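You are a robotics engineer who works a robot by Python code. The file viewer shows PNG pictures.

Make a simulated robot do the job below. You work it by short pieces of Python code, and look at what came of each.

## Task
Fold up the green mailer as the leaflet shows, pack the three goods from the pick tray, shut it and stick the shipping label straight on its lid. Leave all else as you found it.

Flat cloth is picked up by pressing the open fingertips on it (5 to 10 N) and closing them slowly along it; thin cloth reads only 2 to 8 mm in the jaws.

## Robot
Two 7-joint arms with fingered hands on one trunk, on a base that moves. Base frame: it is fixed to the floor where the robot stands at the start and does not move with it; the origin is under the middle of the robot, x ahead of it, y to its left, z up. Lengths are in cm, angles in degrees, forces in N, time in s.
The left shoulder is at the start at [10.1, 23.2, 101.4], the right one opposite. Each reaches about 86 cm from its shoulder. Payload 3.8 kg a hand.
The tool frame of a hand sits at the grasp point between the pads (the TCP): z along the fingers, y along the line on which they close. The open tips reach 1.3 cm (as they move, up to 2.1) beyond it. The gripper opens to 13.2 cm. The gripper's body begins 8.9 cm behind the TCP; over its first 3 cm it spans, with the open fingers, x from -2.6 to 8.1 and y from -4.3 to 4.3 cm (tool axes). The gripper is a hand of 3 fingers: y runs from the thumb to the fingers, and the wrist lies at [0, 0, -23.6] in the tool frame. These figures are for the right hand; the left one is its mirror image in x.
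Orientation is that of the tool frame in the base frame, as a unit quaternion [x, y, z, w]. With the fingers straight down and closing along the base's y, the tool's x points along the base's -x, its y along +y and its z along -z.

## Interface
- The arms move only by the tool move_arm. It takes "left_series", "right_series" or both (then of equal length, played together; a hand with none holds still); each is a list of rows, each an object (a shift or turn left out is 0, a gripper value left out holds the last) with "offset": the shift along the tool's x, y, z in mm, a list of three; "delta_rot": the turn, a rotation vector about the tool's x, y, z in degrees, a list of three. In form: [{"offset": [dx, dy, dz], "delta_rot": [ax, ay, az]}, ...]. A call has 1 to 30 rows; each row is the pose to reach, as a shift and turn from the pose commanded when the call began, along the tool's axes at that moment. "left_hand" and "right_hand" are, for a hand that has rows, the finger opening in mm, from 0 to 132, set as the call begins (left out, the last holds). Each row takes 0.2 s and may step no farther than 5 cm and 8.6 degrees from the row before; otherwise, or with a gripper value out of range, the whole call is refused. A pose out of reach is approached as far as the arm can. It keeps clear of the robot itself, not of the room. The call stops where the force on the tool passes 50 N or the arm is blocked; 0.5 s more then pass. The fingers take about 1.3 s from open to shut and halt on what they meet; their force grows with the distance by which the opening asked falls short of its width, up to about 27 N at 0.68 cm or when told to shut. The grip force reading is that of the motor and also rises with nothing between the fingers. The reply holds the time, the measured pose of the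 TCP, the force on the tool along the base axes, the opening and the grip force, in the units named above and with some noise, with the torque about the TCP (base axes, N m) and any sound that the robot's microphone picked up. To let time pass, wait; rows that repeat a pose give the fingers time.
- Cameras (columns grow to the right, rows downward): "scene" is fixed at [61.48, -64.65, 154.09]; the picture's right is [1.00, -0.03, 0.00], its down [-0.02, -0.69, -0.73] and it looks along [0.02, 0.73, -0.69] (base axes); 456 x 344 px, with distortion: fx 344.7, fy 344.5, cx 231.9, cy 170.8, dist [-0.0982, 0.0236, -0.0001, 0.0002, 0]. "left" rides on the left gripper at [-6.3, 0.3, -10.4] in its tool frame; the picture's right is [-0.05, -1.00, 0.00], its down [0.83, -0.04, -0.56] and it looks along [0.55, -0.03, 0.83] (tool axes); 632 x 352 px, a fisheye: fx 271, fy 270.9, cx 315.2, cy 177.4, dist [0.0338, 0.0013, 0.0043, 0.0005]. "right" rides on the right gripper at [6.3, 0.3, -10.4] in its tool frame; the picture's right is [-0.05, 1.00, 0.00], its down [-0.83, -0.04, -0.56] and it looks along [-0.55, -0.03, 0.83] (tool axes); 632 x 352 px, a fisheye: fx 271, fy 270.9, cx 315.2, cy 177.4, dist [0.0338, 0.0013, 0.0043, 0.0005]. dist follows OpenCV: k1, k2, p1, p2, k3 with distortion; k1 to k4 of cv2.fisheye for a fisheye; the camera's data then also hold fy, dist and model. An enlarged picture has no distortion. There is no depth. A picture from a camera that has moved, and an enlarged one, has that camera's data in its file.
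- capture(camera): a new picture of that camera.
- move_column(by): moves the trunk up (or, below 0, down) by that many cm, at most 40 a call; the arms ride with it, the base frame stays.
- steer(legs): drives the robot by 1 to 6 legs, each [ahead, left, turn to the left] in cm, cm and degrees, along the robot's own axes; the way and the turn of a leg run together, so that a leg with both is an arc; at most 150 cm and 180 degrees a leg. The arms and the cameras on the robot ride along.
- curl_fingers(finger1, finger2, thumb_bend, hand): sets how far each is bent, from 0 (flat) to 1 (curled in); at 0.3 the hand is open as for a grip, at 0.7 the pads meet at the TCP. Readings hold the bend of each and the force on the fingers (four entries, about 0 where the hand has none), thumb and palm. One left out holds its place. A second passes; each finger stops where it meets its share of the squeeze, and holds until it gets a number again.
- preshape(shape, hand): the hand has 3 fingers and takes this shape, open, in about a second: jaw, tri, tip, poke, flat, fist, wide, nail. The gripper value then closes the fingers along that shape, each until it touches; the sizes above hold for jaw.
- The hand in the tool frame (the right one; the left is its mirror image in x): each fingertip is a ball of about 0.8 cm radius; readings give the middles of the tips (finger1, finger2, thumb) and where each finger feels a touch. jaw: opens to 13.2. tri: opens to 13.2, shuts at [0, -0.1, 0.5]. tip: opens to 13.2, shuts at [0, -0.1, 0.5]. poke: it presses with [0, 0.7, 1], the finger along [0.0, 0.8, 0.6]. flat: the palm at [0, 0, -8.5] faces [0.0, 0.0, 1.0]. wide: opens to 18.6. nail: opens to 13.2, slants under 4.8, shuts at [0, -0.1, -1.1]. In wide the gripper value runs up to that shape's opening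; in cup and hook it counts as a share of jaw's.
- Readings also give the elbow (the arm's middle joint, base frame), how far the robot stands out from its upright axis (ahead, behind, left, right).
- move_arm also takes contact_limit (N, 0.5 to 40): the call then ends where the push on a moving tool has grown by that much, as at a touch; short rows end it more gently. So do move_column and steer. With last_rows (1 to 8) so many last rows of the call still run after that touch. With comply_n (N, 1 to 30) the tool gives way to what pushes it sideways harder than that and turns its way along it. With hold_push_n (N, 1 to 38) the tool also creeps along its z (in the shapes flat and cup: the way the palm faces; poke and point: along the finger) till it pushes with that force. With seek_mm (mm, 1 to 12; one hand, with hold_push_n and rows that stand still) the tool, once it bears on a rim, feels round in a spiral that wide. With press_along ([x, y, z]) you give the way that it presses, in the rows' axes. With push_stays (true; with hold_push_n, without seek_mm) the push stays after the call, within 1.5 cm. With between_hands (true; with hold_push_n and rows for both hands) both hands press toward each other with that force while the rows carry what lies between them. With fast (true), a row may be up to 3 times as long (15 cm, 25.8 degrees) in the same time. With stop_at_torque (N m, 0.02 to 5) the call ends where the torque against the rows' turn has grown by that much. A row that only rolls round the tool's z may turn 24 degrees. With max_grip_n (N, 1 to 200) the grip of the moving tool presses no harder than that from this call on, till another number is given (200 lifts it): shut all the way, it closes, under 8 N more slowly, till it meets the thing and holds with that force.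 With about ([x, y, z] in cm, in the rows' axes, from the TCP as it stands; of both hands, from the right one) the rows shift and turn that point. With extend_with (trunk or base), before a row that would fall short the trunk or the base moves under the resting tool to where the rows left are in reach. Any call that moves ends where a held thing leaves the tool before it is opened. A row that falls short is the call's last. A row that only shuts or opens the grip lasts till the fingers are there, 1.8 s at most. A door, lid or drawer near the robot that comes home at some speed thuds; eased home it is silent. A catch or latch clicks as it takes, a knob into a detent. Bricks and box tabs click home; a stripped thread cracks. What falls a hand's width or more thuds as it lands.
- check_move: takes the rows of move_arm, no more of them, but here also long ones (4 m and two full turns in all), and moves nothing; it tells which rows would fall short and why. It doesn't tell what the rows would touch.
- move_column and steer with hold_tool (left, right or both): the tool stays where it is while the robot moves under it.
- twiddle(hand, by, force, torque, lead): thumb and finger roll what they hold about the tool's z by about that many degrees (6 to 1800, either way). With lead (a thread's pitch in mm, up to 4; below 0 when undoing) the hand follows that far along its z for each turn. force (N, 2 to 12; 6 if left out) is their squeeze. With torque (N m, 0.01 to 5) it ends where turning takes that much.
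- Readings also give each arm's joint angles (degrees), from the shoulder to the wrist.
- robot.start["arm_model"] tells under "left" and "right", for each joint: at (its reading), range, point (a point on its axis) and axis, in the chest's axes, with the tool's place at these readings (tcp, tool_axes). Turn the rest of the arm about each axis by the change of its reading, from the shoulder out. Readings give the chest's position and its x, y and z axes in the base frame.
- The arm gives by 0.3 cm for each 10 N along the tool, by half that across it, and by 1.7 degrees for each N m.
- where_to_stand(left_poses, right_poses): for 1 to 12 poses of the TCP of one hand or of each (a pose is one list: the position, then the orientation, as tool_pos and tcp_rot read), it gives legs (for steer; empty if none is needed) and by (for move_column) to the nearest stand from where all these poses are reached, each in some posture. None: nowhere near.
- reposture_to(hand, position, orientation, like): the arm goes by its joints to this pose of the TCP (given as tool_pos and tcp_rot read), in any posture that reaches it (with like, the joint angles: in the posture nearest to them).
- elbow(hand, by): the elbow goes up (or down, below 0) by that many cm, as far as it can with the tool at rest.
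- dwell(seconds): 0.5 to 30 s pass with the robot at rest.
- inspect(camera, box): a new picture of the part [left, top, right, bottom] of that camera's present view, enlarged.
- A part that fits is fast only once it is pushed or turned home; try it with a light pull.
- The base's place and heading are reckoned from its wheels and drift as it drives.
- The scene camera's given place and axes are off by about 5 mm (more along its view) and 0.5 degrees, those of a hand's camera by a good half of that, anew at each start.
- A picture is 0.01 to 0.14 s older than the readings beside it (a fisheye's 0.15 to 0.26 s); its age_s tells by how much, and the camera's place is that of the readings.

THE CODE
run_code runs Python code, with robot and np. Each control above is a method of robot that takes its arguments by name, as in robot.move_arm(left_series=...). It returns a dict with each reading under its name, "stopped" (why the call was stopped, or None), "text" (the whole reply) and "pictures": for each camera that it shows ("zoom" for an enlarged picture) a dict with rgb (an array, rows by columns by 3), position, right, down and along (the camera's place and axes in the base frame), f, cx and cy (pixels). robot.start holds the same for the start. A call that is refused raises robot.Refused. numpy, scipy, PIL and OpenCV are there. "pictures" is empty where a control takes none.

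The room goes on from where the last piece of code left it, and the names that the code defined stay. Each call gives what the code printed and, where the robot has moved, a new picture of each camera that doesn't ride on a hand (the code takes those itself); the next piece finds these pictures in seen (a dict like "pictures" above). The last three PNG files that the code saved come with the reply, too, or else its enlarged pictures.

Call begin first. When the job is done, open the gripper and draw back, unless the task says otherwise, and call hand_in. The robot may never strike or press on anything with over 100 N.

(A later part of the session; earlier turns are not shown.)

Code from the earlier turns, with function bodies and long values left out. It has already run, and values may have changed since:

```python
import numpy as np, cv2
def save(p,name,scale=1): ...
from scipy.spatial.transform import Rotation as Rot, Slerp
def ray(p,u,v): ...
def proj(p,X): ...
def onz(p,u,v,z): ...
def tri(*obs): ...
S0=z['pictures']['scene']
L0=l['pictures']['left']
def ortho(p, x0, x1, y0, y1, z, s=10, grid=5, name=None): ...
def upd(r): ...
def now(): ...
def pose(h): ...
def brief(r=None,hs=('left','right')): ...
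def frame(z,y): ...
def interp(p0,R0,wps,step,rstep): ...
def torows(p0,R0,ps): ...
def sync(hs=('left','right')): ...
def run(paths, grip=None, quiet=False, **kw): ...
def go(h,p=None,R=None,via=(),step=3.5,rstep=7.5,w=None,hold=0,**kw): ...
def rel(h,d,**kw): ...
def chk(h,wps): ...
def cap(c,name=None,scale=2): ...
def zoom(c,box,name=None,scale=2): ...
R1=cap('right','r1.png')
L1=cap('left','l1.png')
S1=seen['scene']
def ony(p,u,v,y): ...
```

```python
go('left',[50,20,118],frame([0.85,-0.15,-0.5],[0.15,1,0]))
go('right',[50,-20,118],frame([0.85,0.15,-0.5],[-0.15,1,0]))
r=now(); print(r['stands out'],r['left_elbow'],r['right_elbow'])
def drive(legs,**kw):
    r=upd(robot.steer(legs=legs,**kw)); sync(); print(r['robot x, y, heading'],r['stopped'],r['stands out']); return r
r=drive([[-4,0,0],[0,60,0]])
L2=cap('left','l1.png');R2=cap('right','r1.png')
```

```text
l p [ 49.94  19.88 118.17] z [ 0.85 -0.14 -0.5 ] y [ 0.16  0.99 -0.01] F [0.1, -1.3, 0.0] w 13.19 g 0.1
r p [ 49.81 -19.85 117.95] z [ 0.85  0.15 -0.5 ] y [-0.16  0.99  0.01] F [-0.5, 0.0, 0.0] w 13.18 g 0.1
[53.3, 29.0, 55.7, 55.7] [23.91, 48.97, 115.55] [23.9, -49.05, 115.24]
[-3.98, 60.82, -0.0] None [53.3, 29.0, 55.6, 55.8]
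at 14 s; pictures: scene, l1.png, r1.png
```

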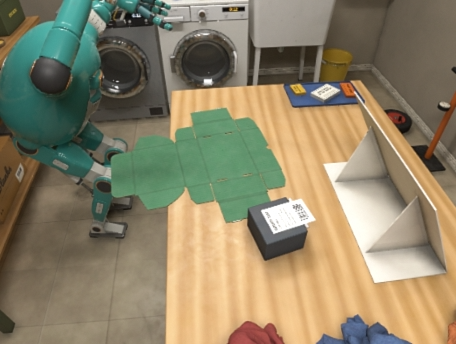

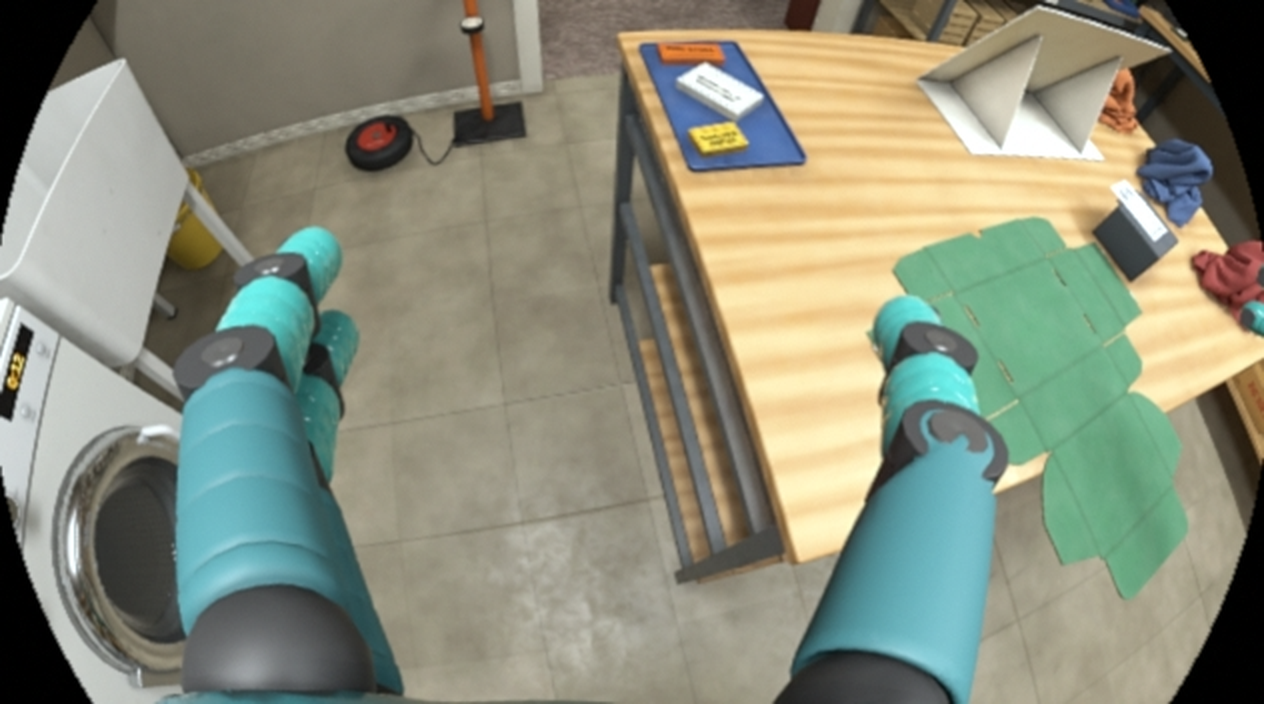

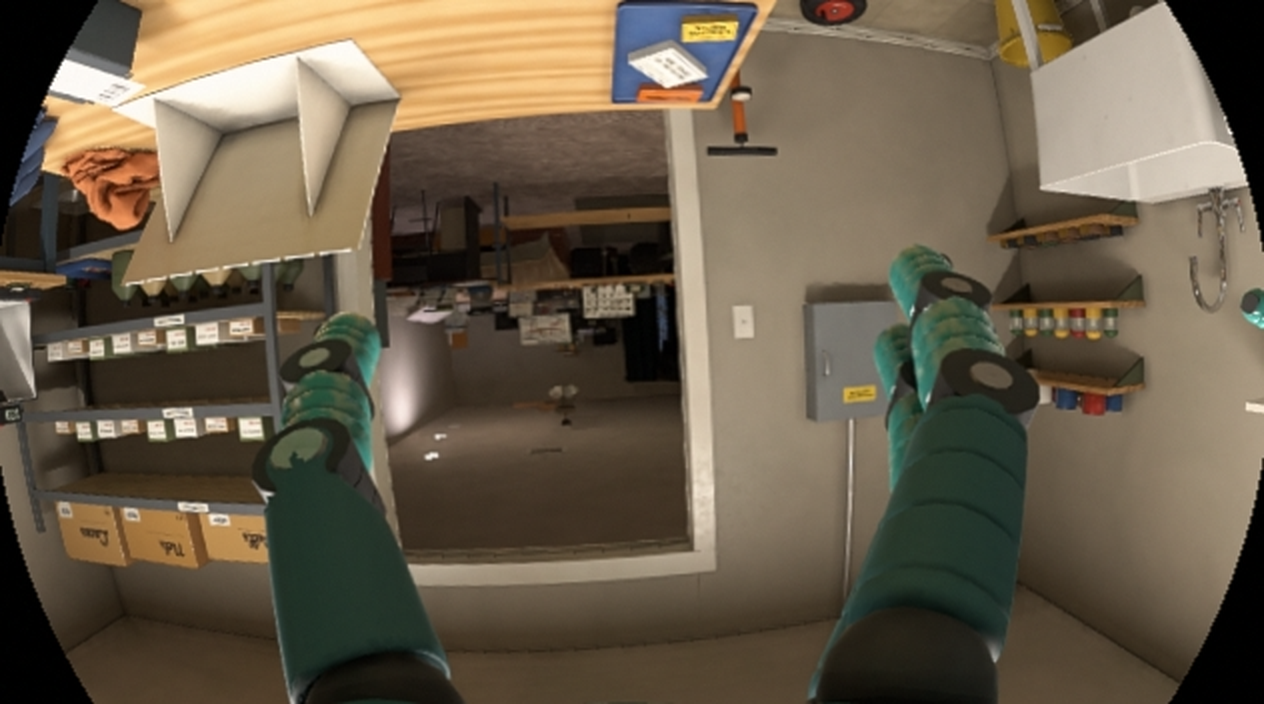

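```python
def base():
    return np.array(now()['robot x, y, heading'],float)
def leg_to(x,y,hd=None):
    b=base(); a=np.radians(b[2]); d=np.array([x-b[0],y-b[1]])
    return [float(d@[np.cos(a),np.sin(a)]),float(d@[-np.sin(a),np.cos(a)]),0.]
def moveto(x,y,**kw): return drive([leg_to(x,y)],**kw)
def turnto(hd,**kw):
    d=(hd-base()[2]+180)%360-180; return drive([[0,0,float(d)]],**kw)
moveto(3,102); turnto(-85.5); moveto(140,112)
L3=cap('left','l1.png');R3=cap('right','r1.png')
```

```text
[3.45, 102.43, -0.5] None [53.3, 29.0, 55.6, 55.7]
[3.45, 102.41, -84.9] None [53.3, 29.0, 55.6, 55.7]
[139.01, 110.89, -86.1] None [53.3, 29.0, 55.6, 55.8]
at 34 s; pictures: scene, l1.png, r1.png
```

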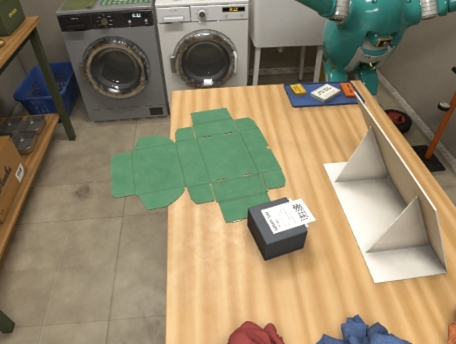

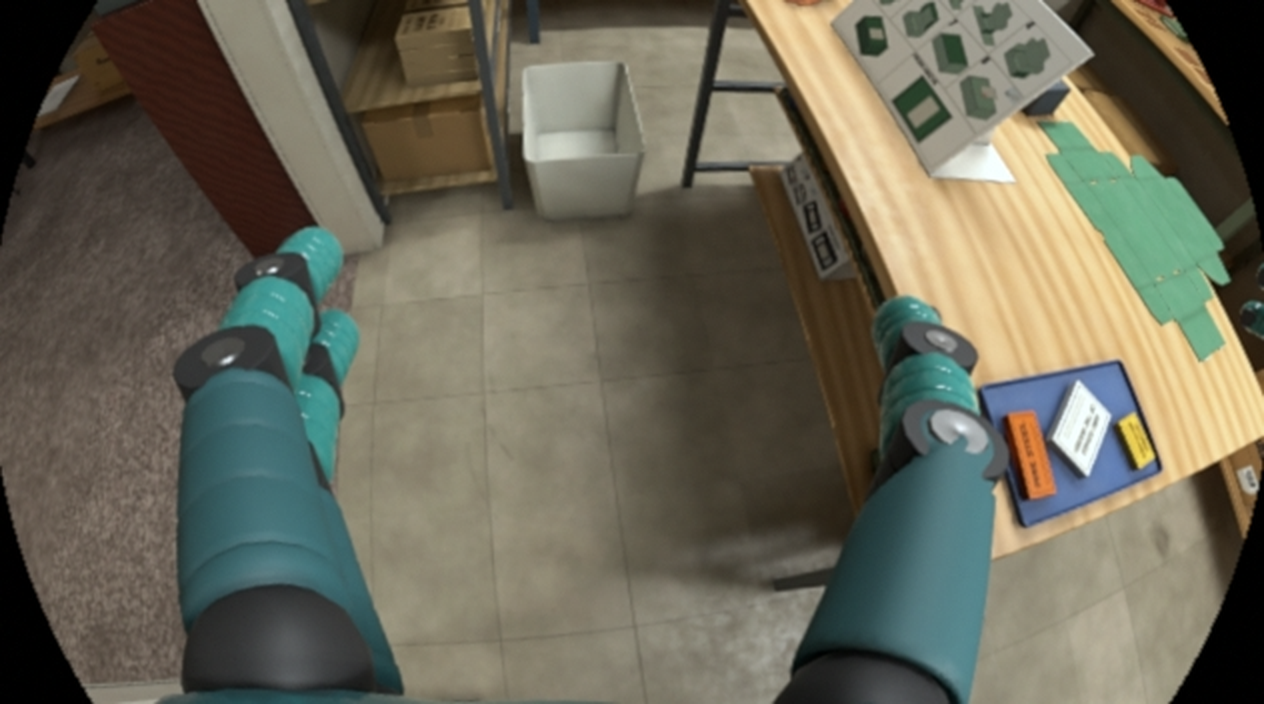

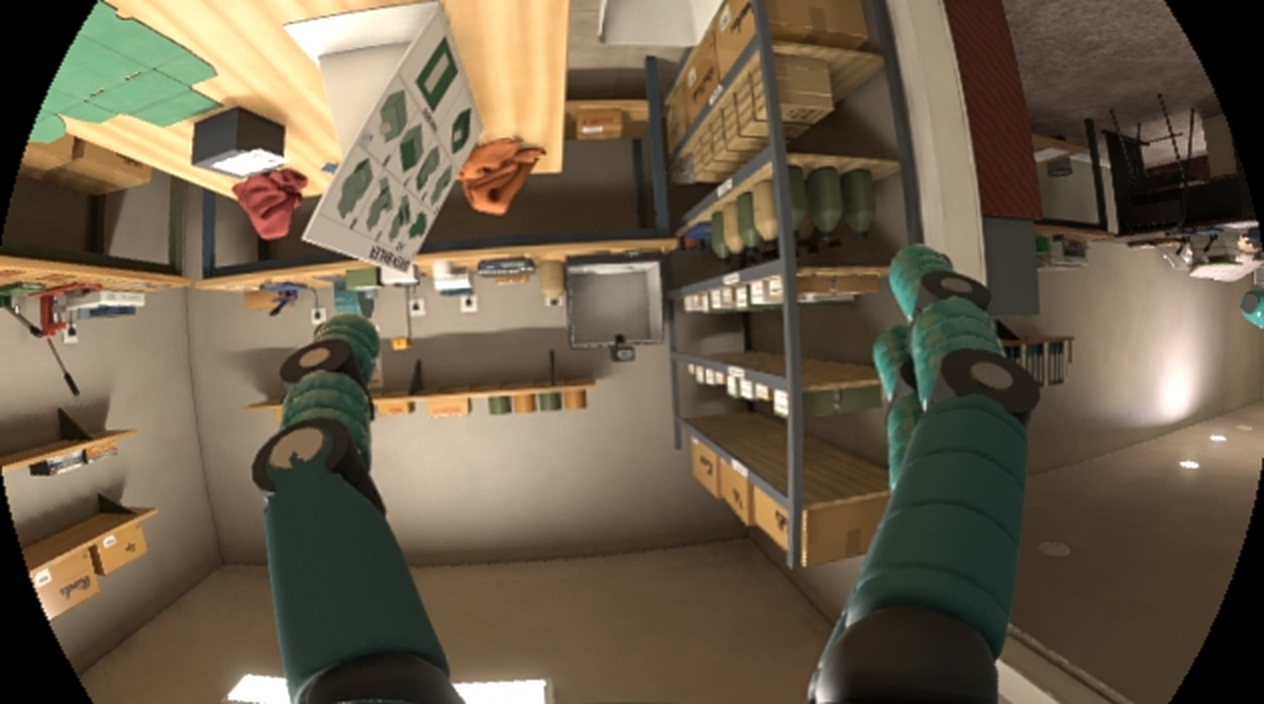

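```python
moveto(157,103); moveto(159,80); turnto(-175.5); moveto(167,15)
L4=cap('left','l1.png');R4=cap('right','r1.png'); brief()
```

```text
[156.32, 103.18, -86.2] None [53.3, 29.0, 55.6, 55.8]
[159.2, 79.42, -86.3] None [53.3, 28.9, 55.6, 55.7]
[158.77, 79.56, -175.3] None [53.3, 29.0, 55.6, 55.7]
[167.44, 15.19, -175.9] None [53.3, 29.0, 55.7, 55.7]
l p [119.03  -8.32 118.12] z [-0.86  0.08 -0.5 ] y [-0.09 -1.   -0.01] F [0.2, 0.1, 0.9] w 13.19 g 0.0
r p [116.23  31.19 118.02] z [-0.84 -0.21 -0.5 ] y [ 0.24 -0.97  0.01] F [0.3, 0.4, -0.5] w 13.18 g 0.0
at 48 s; pictures: scene, l1.png, r1.png
```

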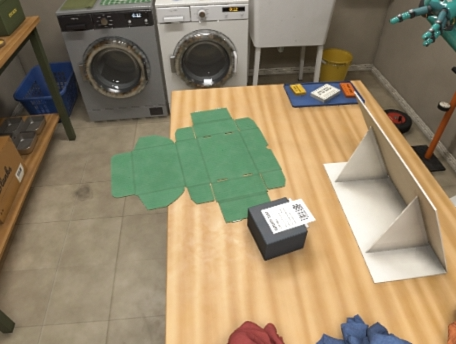

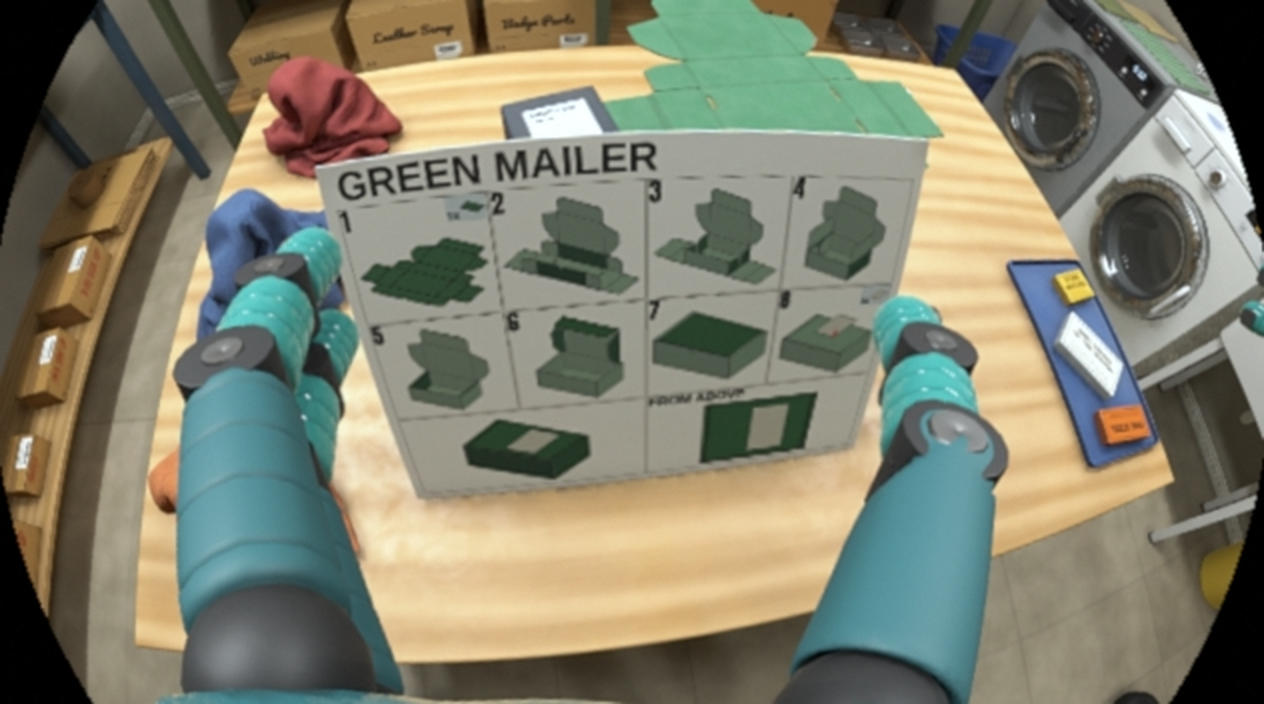

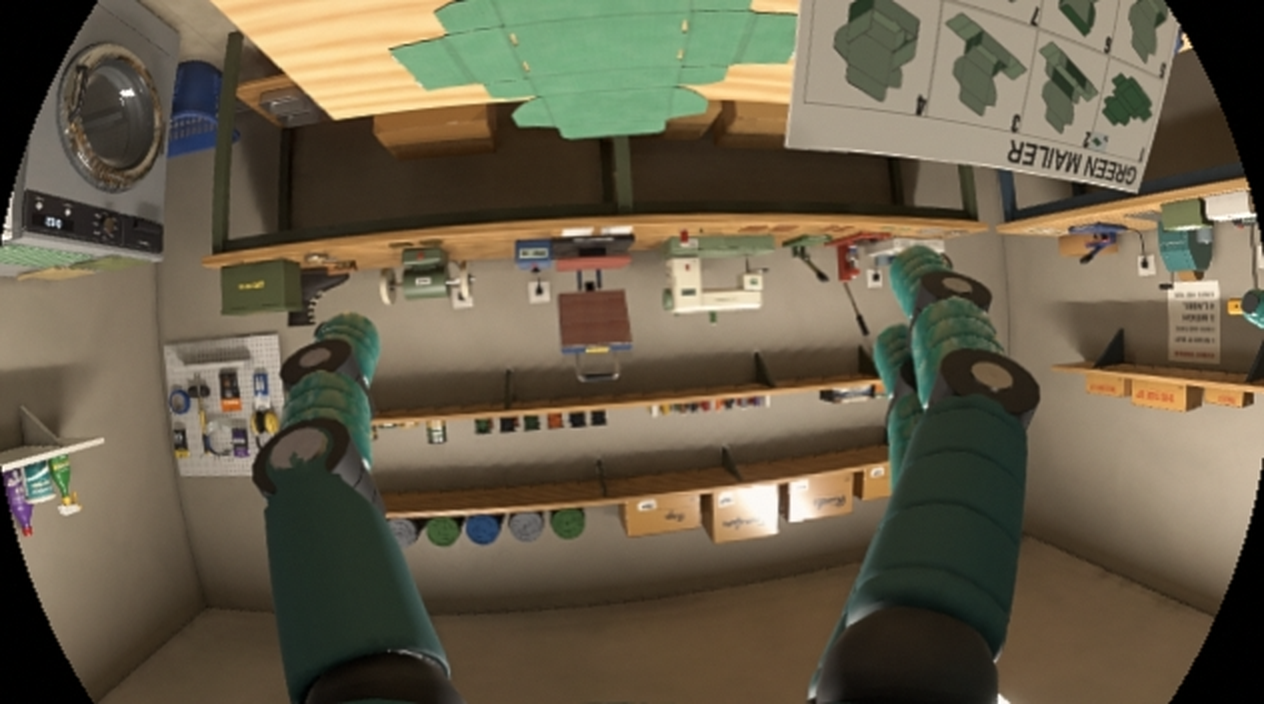

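```python
go('left',[124,-3,108],frame([-0.98,-0.07,-0.1],[0.07,-1,0]))
L5=cap('left','l1.png')
```

```text
OFF left 6.19 12.8
l p [121.56  -5.65 113.04] z [-0.95  0.   -0.31] y [-0. -1.  0.] F [-0.4, -0.5, 0.1] w 13.19 g 0.1
  > left hand out of reach, approached as far as the arm can: row 3 (row 3: joint 4, 6 at its end (1 is at the shoulder); short by 3.0 cm and 6.0 degrees)
at 50 s; pictures: scene, l1.png
```

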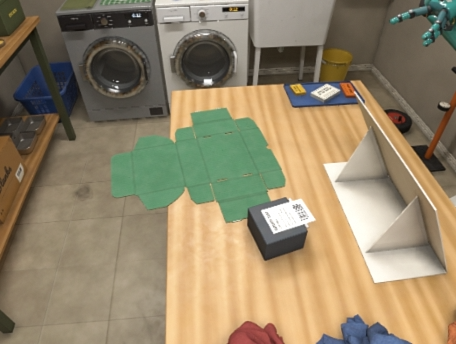

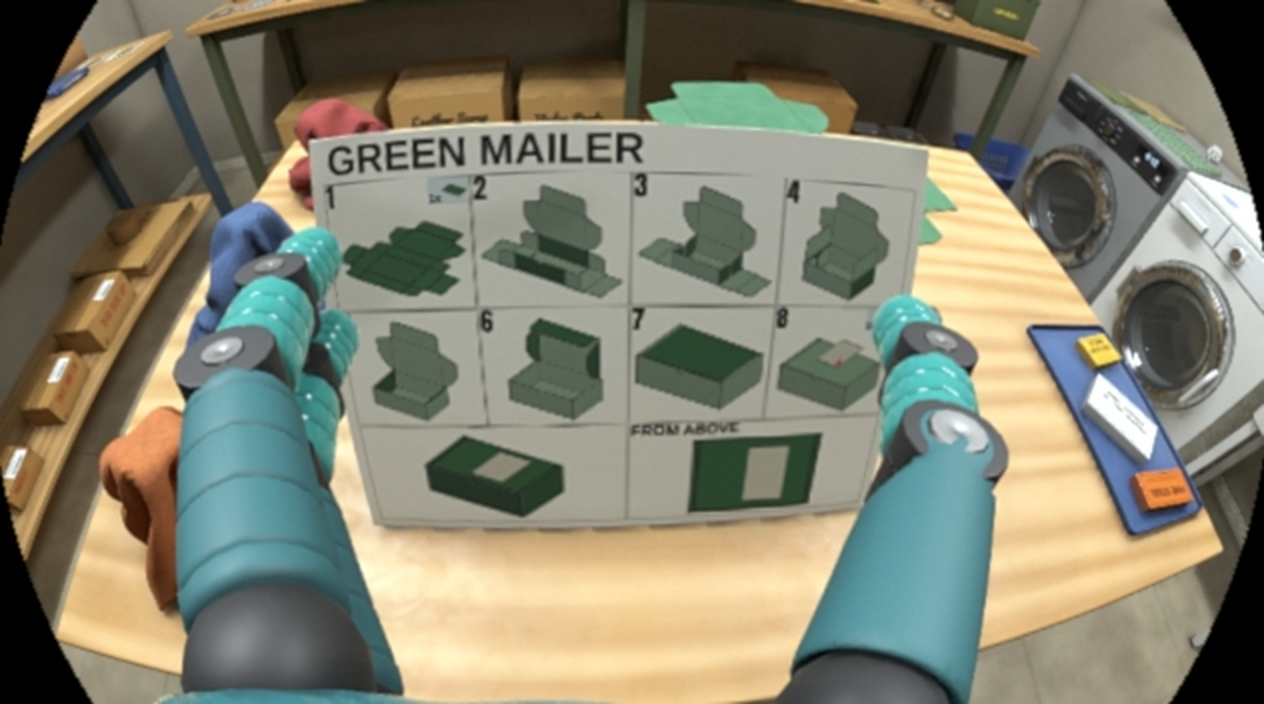

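```python
zoom('left',[160,82,320,160],'z1.png');zoom('left',[305,82,465,160],'z2.png');zoom('left',[165,148,325,222],'z3.png')
```

```text
at 50 s; pictures: z1.png, z2.png, z3.png
```

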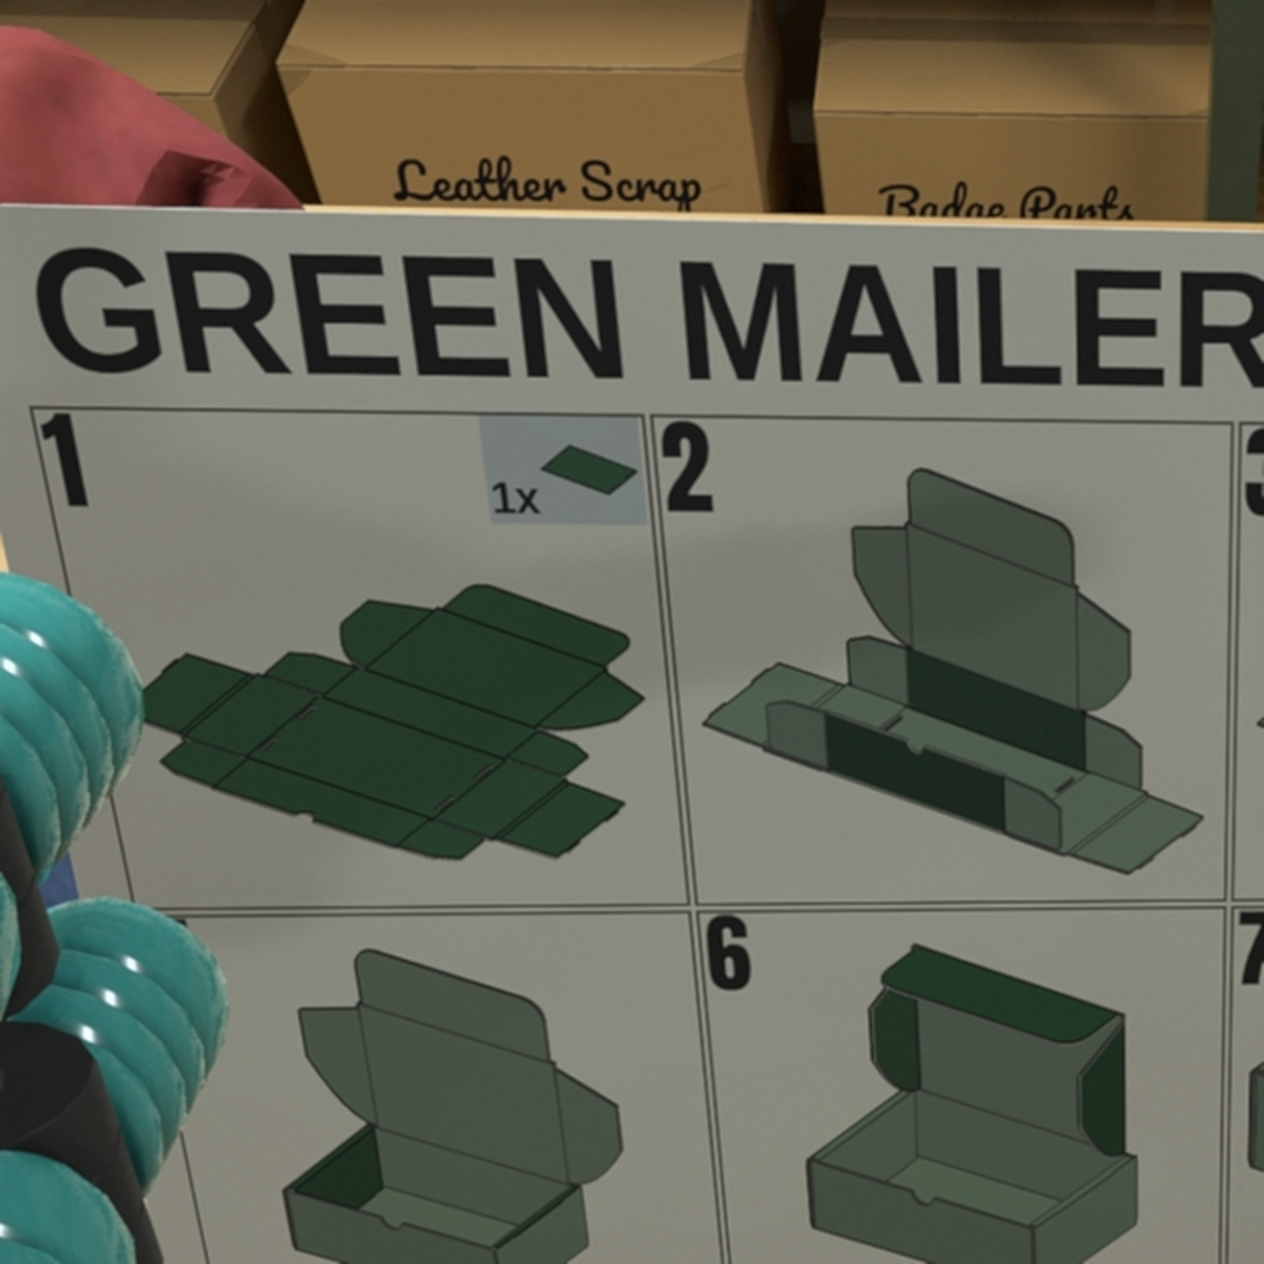

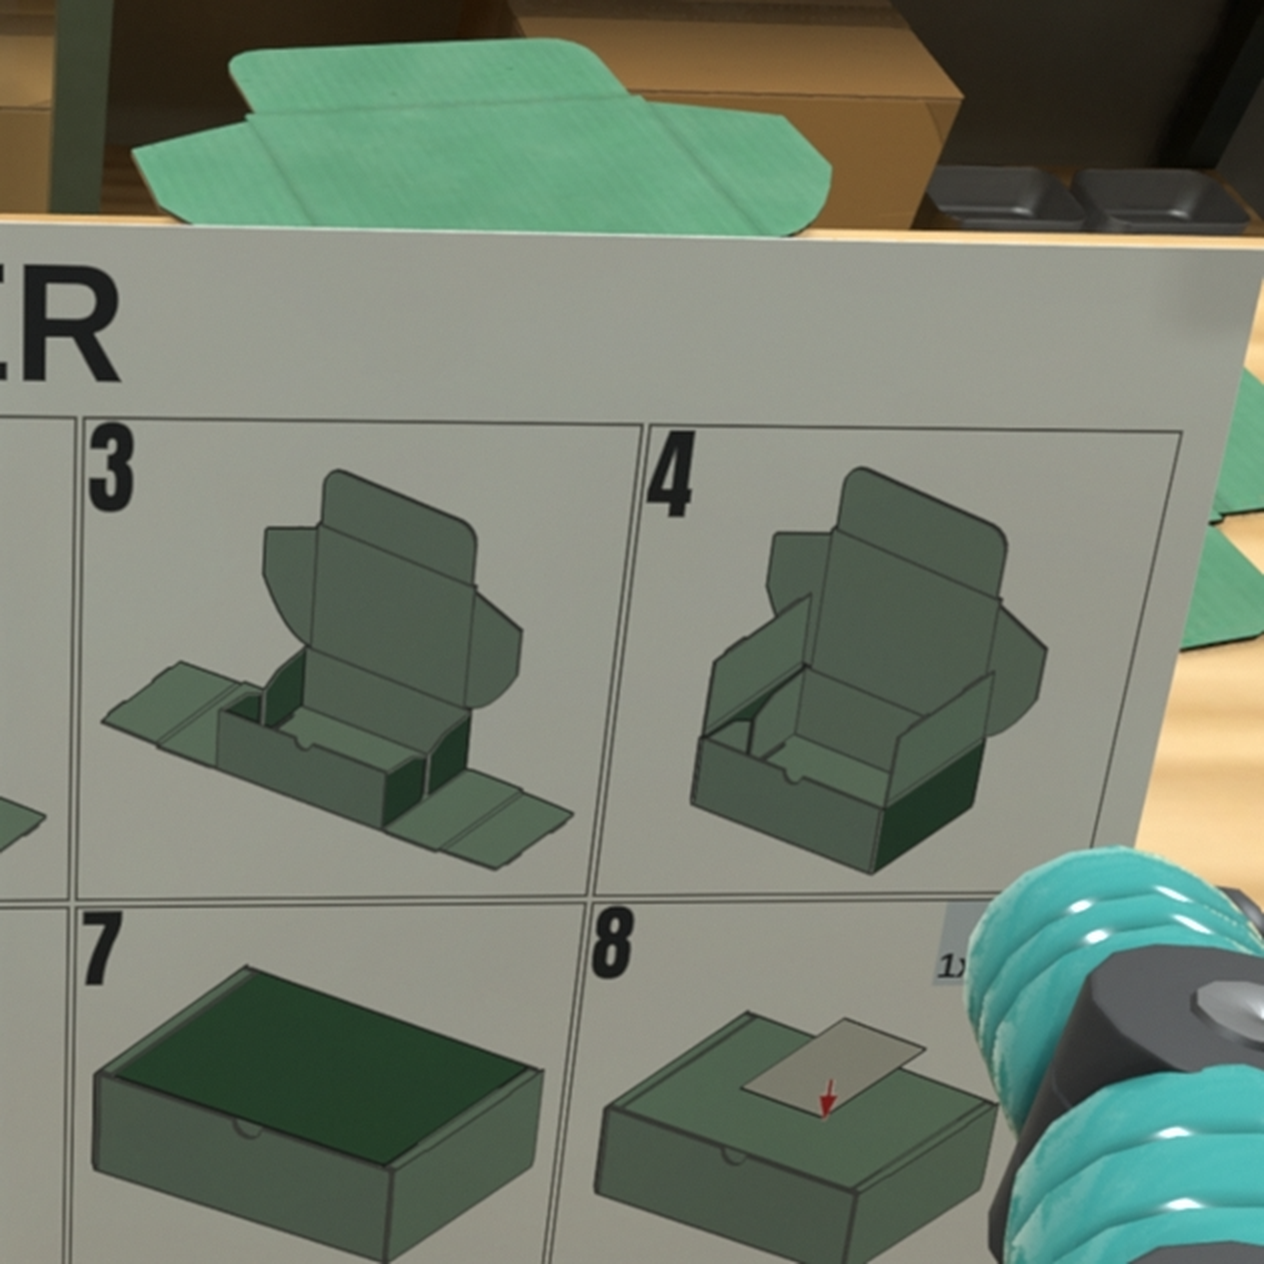

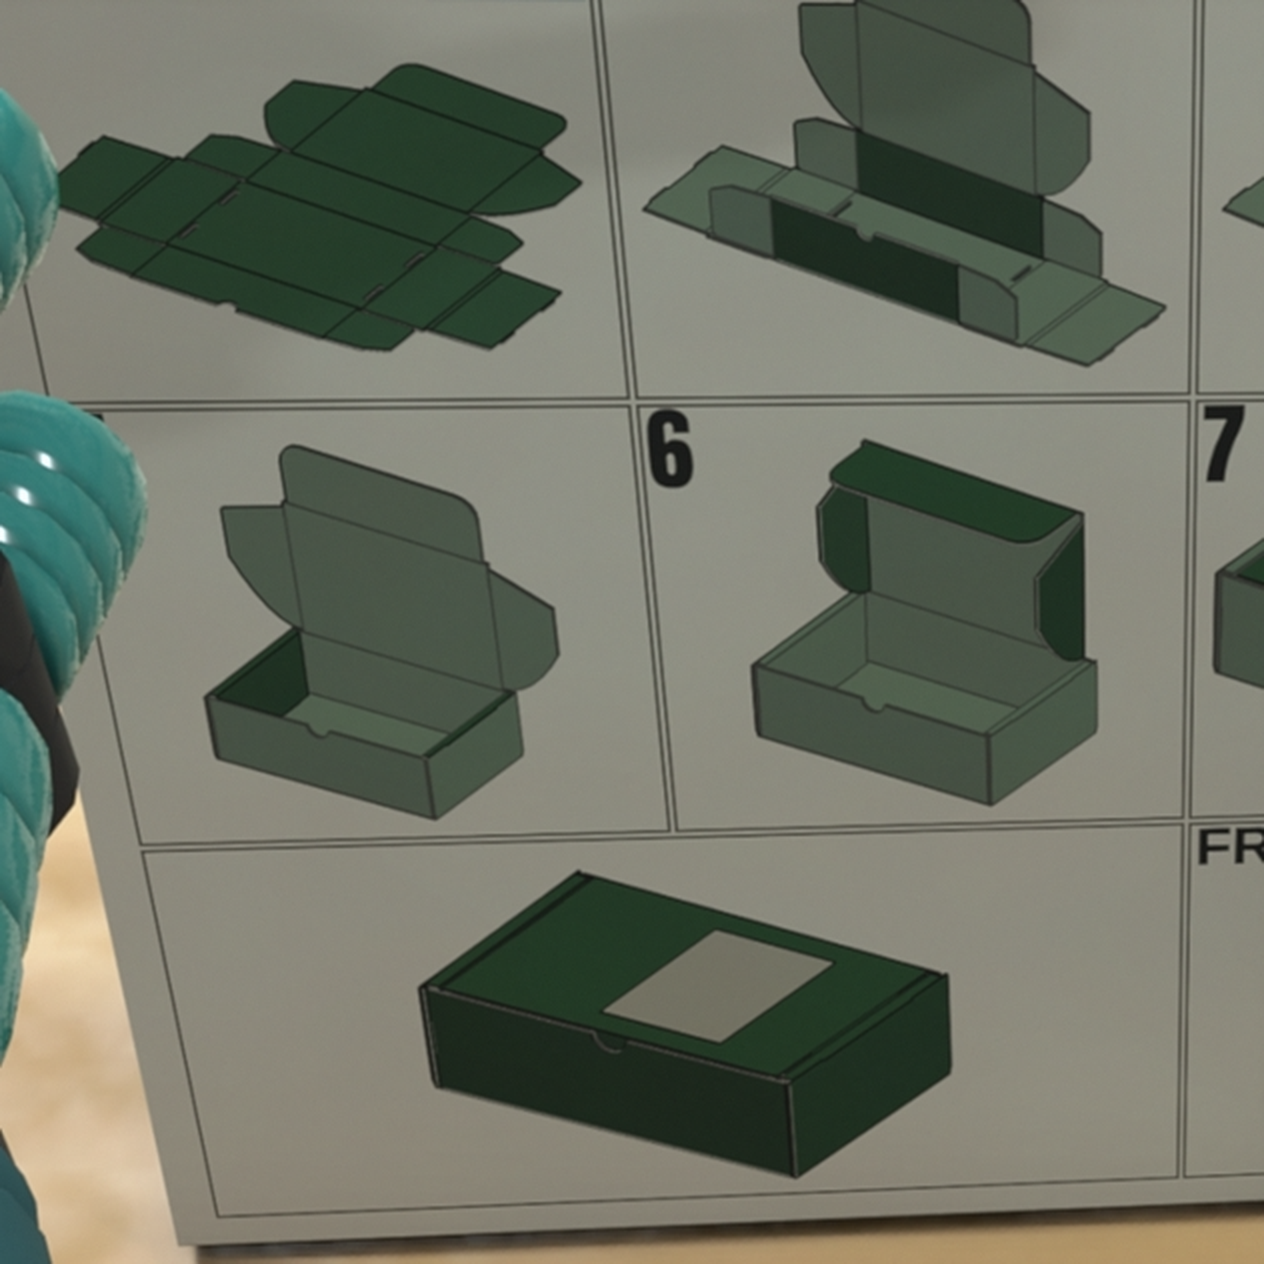

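```python
zoom('left',[305,148,455,215],'z4.png');ZA=zoom('left',[305,205,435,265],'z5.png');zoom('left',[190,205,320,268],'z6.png')
```

```text
at 50 s; pictures: z4.png, z5.png, z6.png
```

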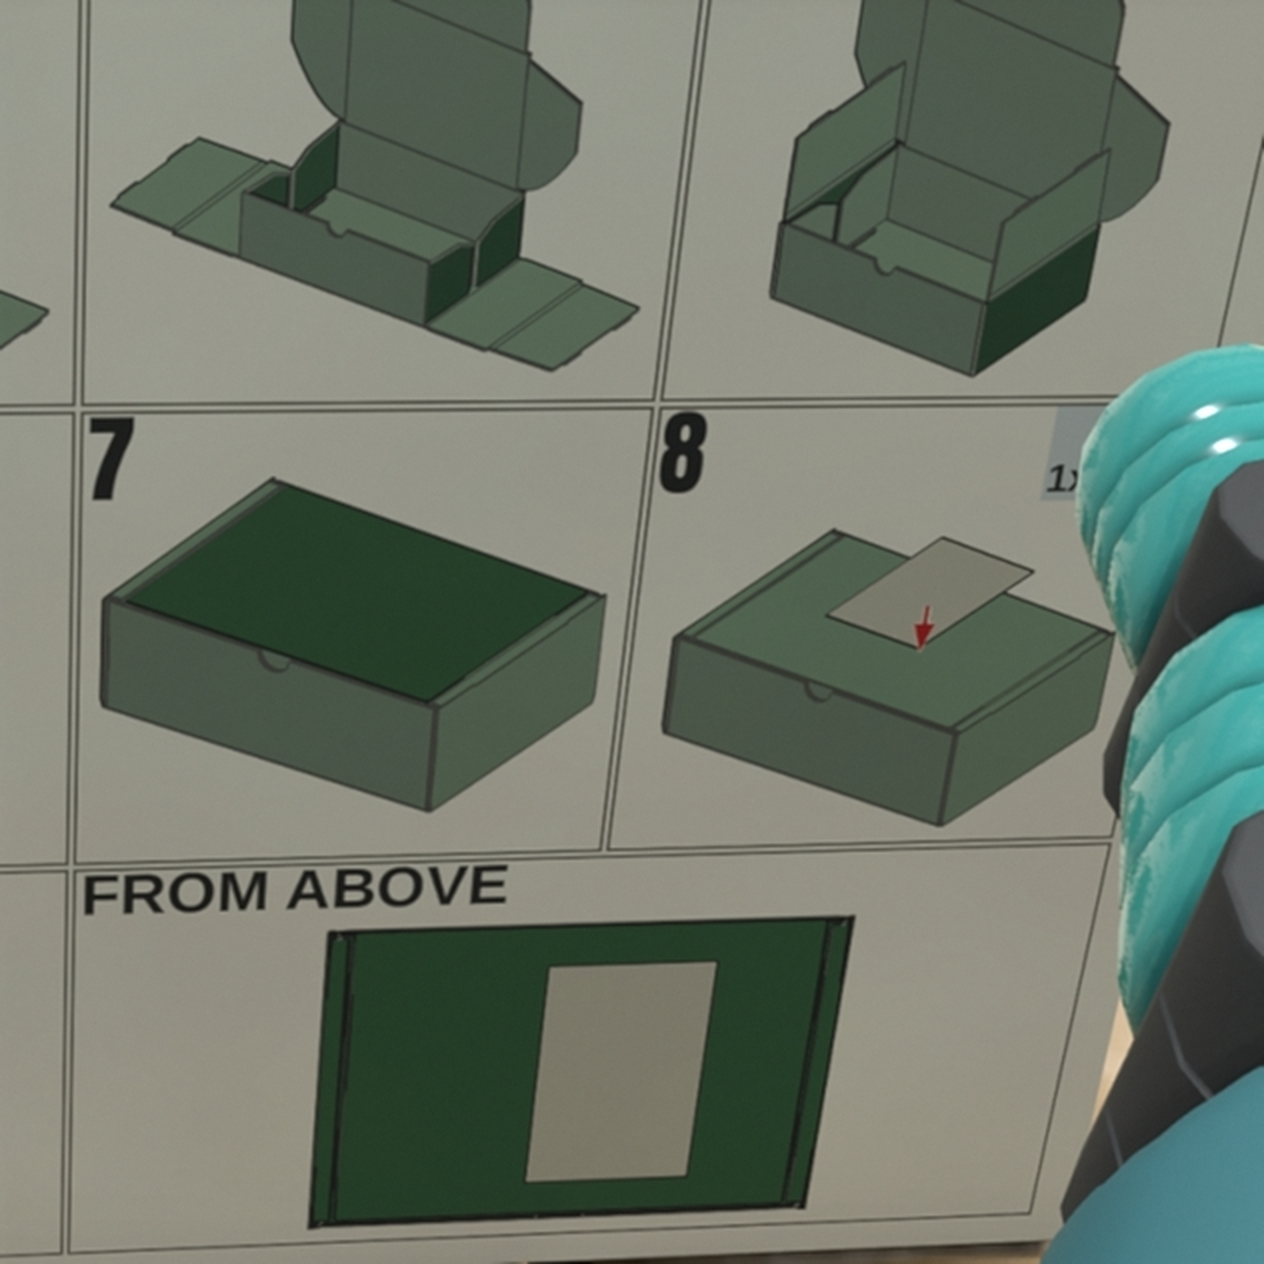

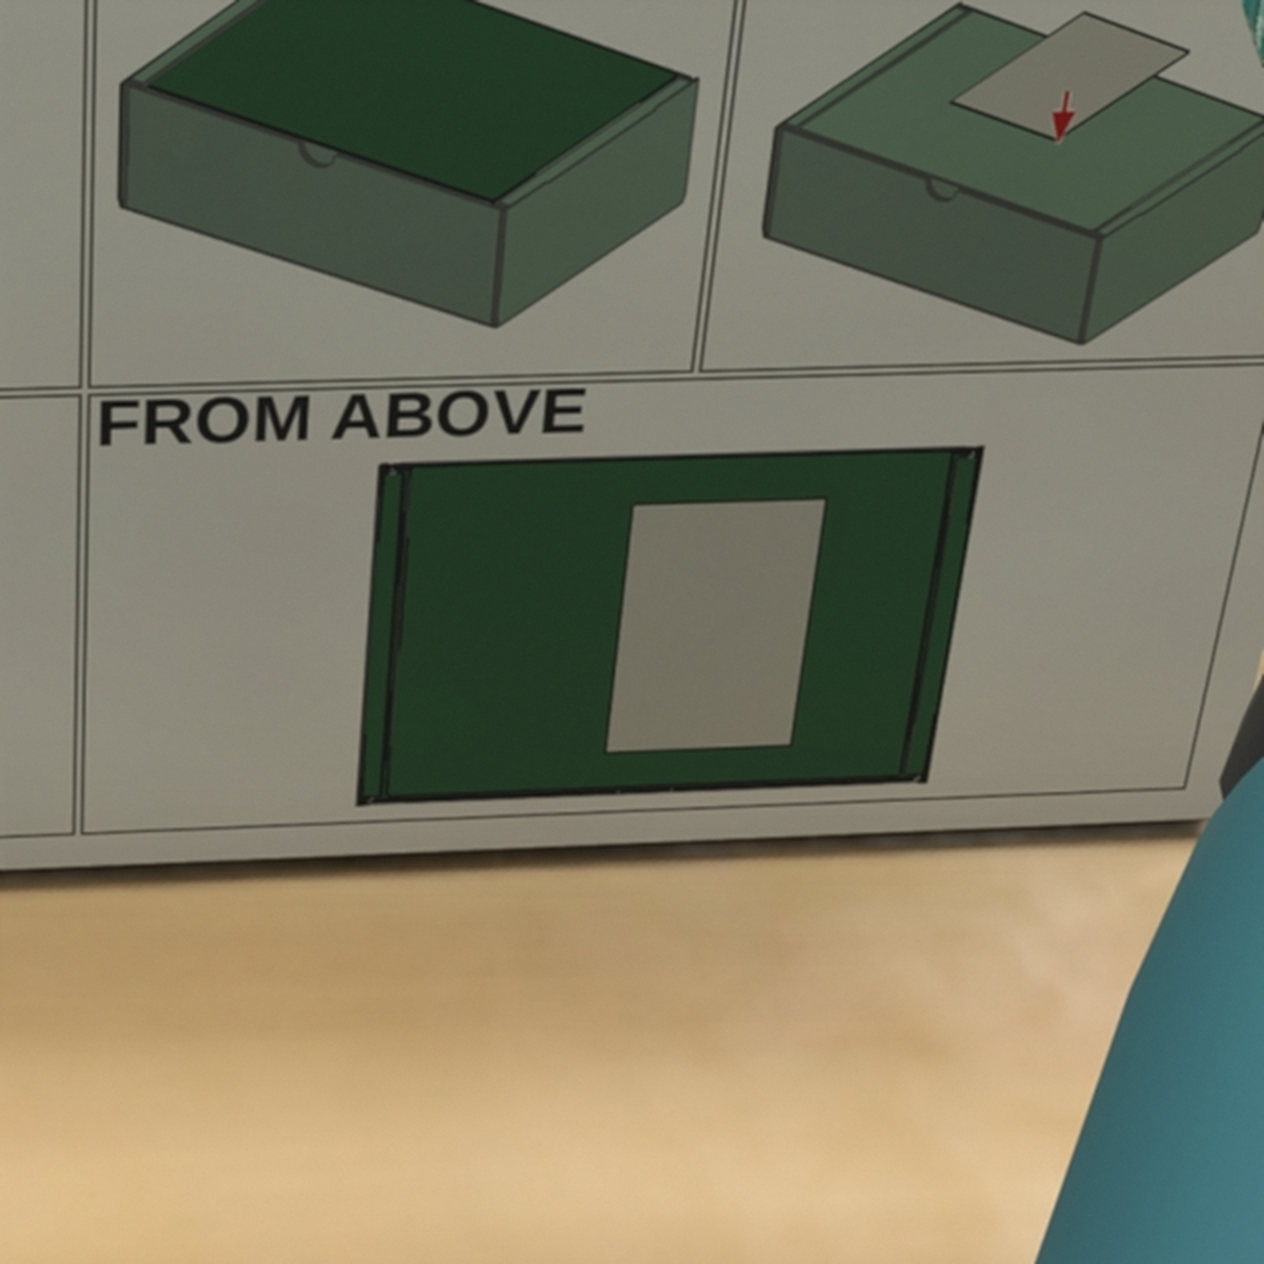

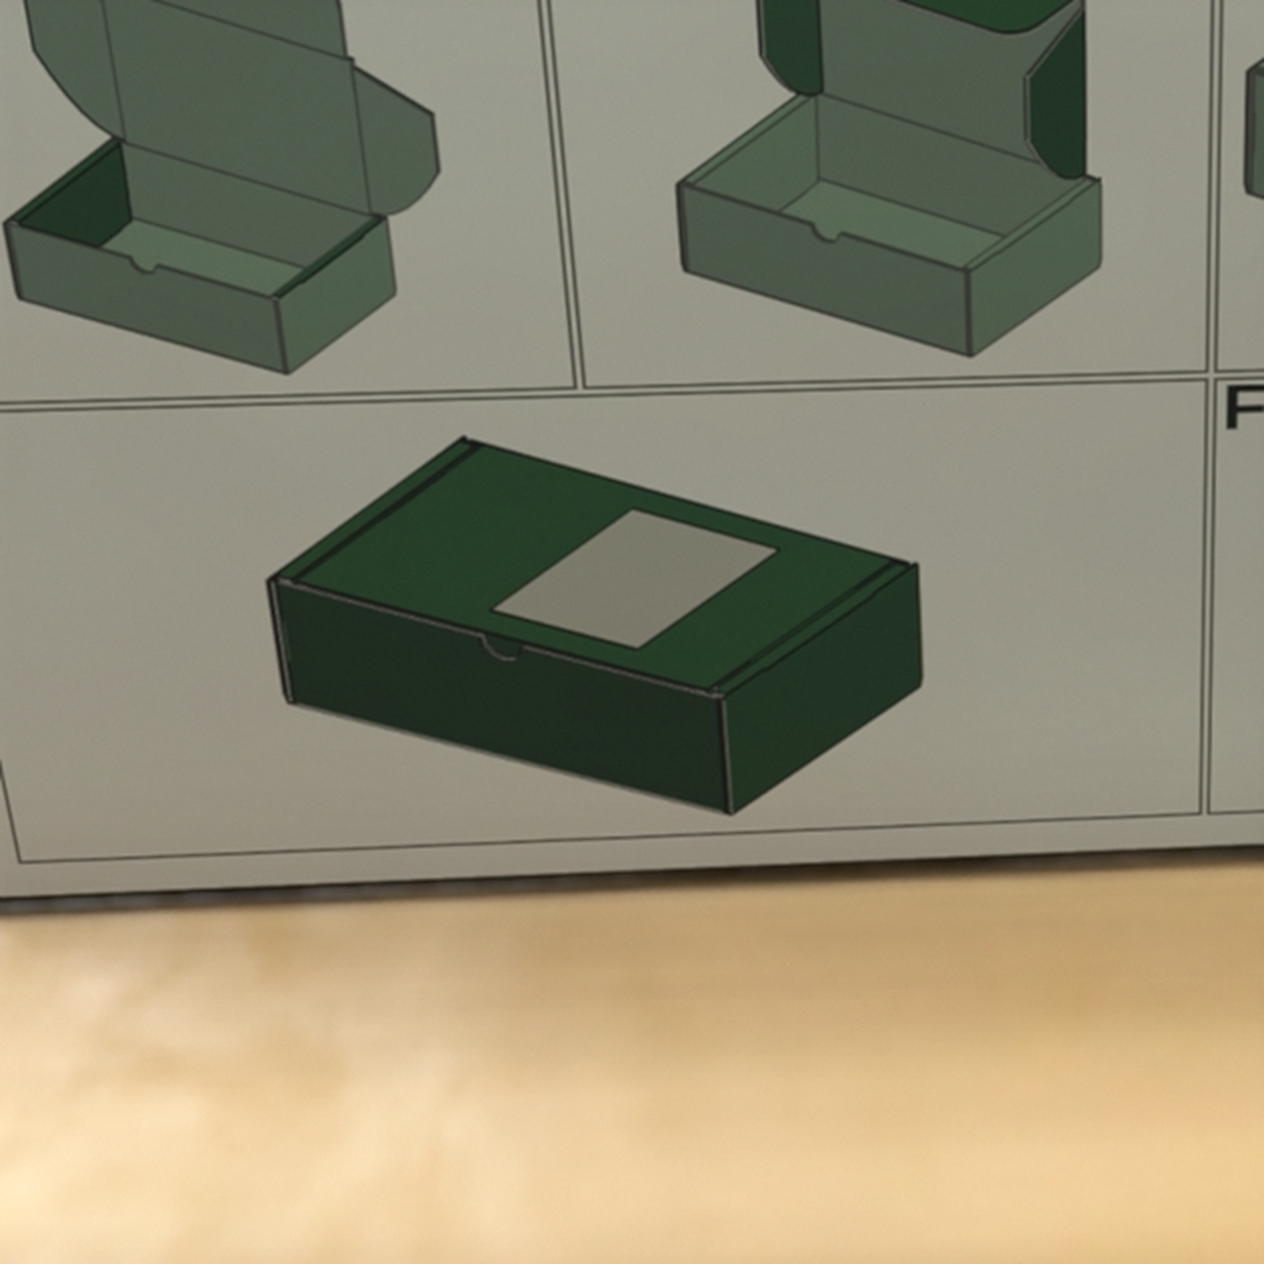

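```python
H=cv2.getPerspectiveTransform(np.float32([(381,465),(983,447),(926,782),(357,805)]),np.float32([(-11.6,7.9),(11.6,7.9),(11.6,-7.9),(-11.6,-7.9)]))
print(cv2.perspectiveTransform(np.float32([[(634,505),(826,499),(791,744),(607,752),(412,466),(948,449)]]),H))
b=base(); a=np.radians(b[2]); Rb=Rot.from_euler('z',a)
def rob(p): 
    b=base(); return Rot.from_euler('z',b[2],degrees=True).apply(p)+[b[0],b[1],0]
def robR(R): return Rot.from_euler('z',base()[2],degrees=True)*R
go('left',rob([50,20,118]),robR(frame([0.85,-0.15,-0.5],[0.15,1,0])))
moveto(160,80); turnto(-85.5); moveto(157,104); moveto(95,104)
go('left',rob([42,15,112]),robR(frame([0.55,-0.1,-0.83],[0.1,1,0])))
L6=cap('left','l1.png')
```

```text
[[[ -1.75   5.78]
  [  5.73   5.78]
  [  5.76  -5.74]
  [ -1.71  -5.78]
  [-10.42   7.82]
  [ 10.23   7.86]]]
l p [118.94  -8.31 118.06] z [-0.86  0.09 -0.5 ] y [-0.1  -0.99 -0.01] F [-0.6, -0.1, -0.3] w 13.19 g 0.1
[159.7, 78.64, -175.3] None [53.5, 29.0, 53.8, 55.8]
[159.39, 78.54, -85.2] None [53.5, 29.0, 53.9, 55.7]
[157.18, 103.97, -85.4] None [53.2, 29.2, 53.9, 55.7]
[96.47, 104.17, -85.2] None [53.5, 29.0, 54.0, 55.7]
l p [114.81  63.57 111.98] z [-0.05 -0.56 -0.83] y [ 1.   -0.04 -0.04] F [0.3, -0.4, 0.3] w 13.19 g 0.0
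at 70 s; pictures: scene, l1.png
```

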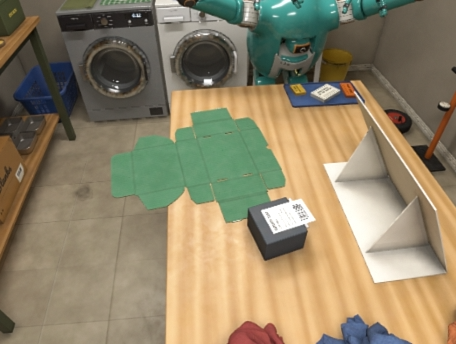

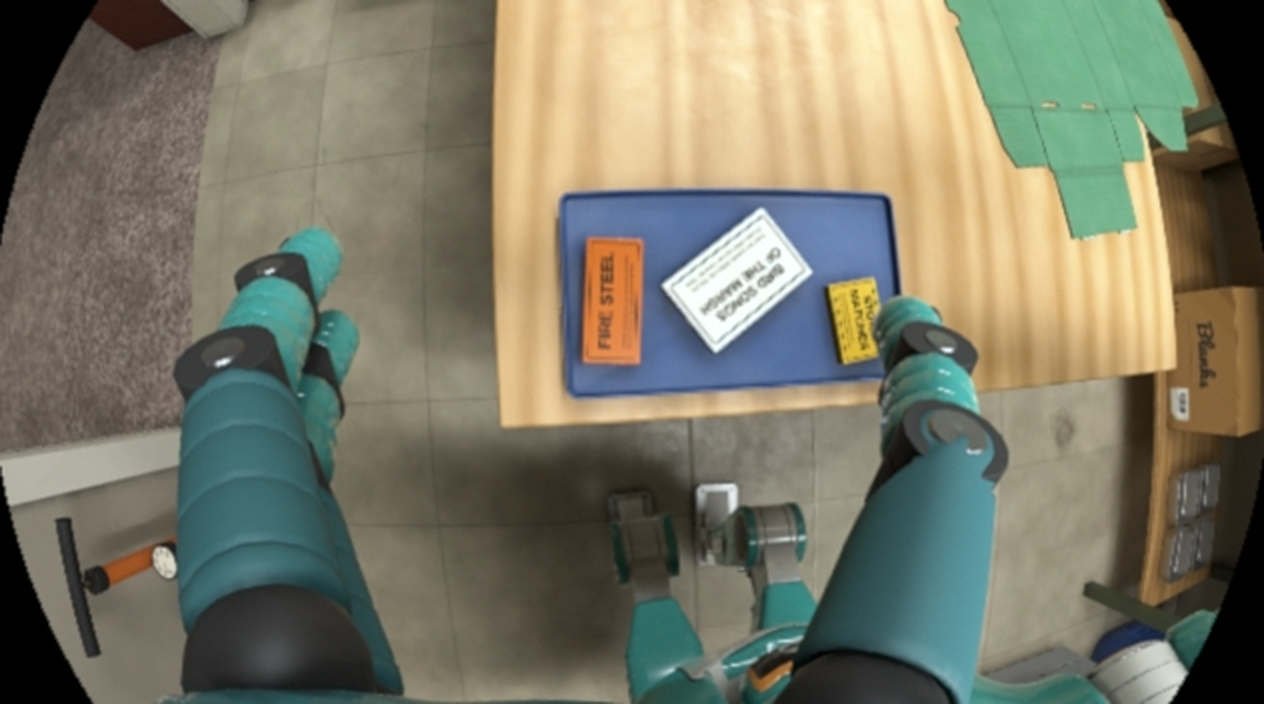

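```python
ortho(L6,80,128,42,76,81.5,20,5,'o.png')
moveto(3,100); turnto(4.5); moveto(-1,24)
L7=cap('left','l1.png')
```

```text
[5.26, 99.59, -85.0] None [52.6, 29.0, 51.0, 55.7]
[5.01, 100.2, 4.1] None [52.6, 29.0, 51.0, 55.7]
[0.18, 23.95, 4.3] None [52.7, 29.0, 51.0, 55.7]
at 90 s; pictures: scene, o.png, l1.png
```

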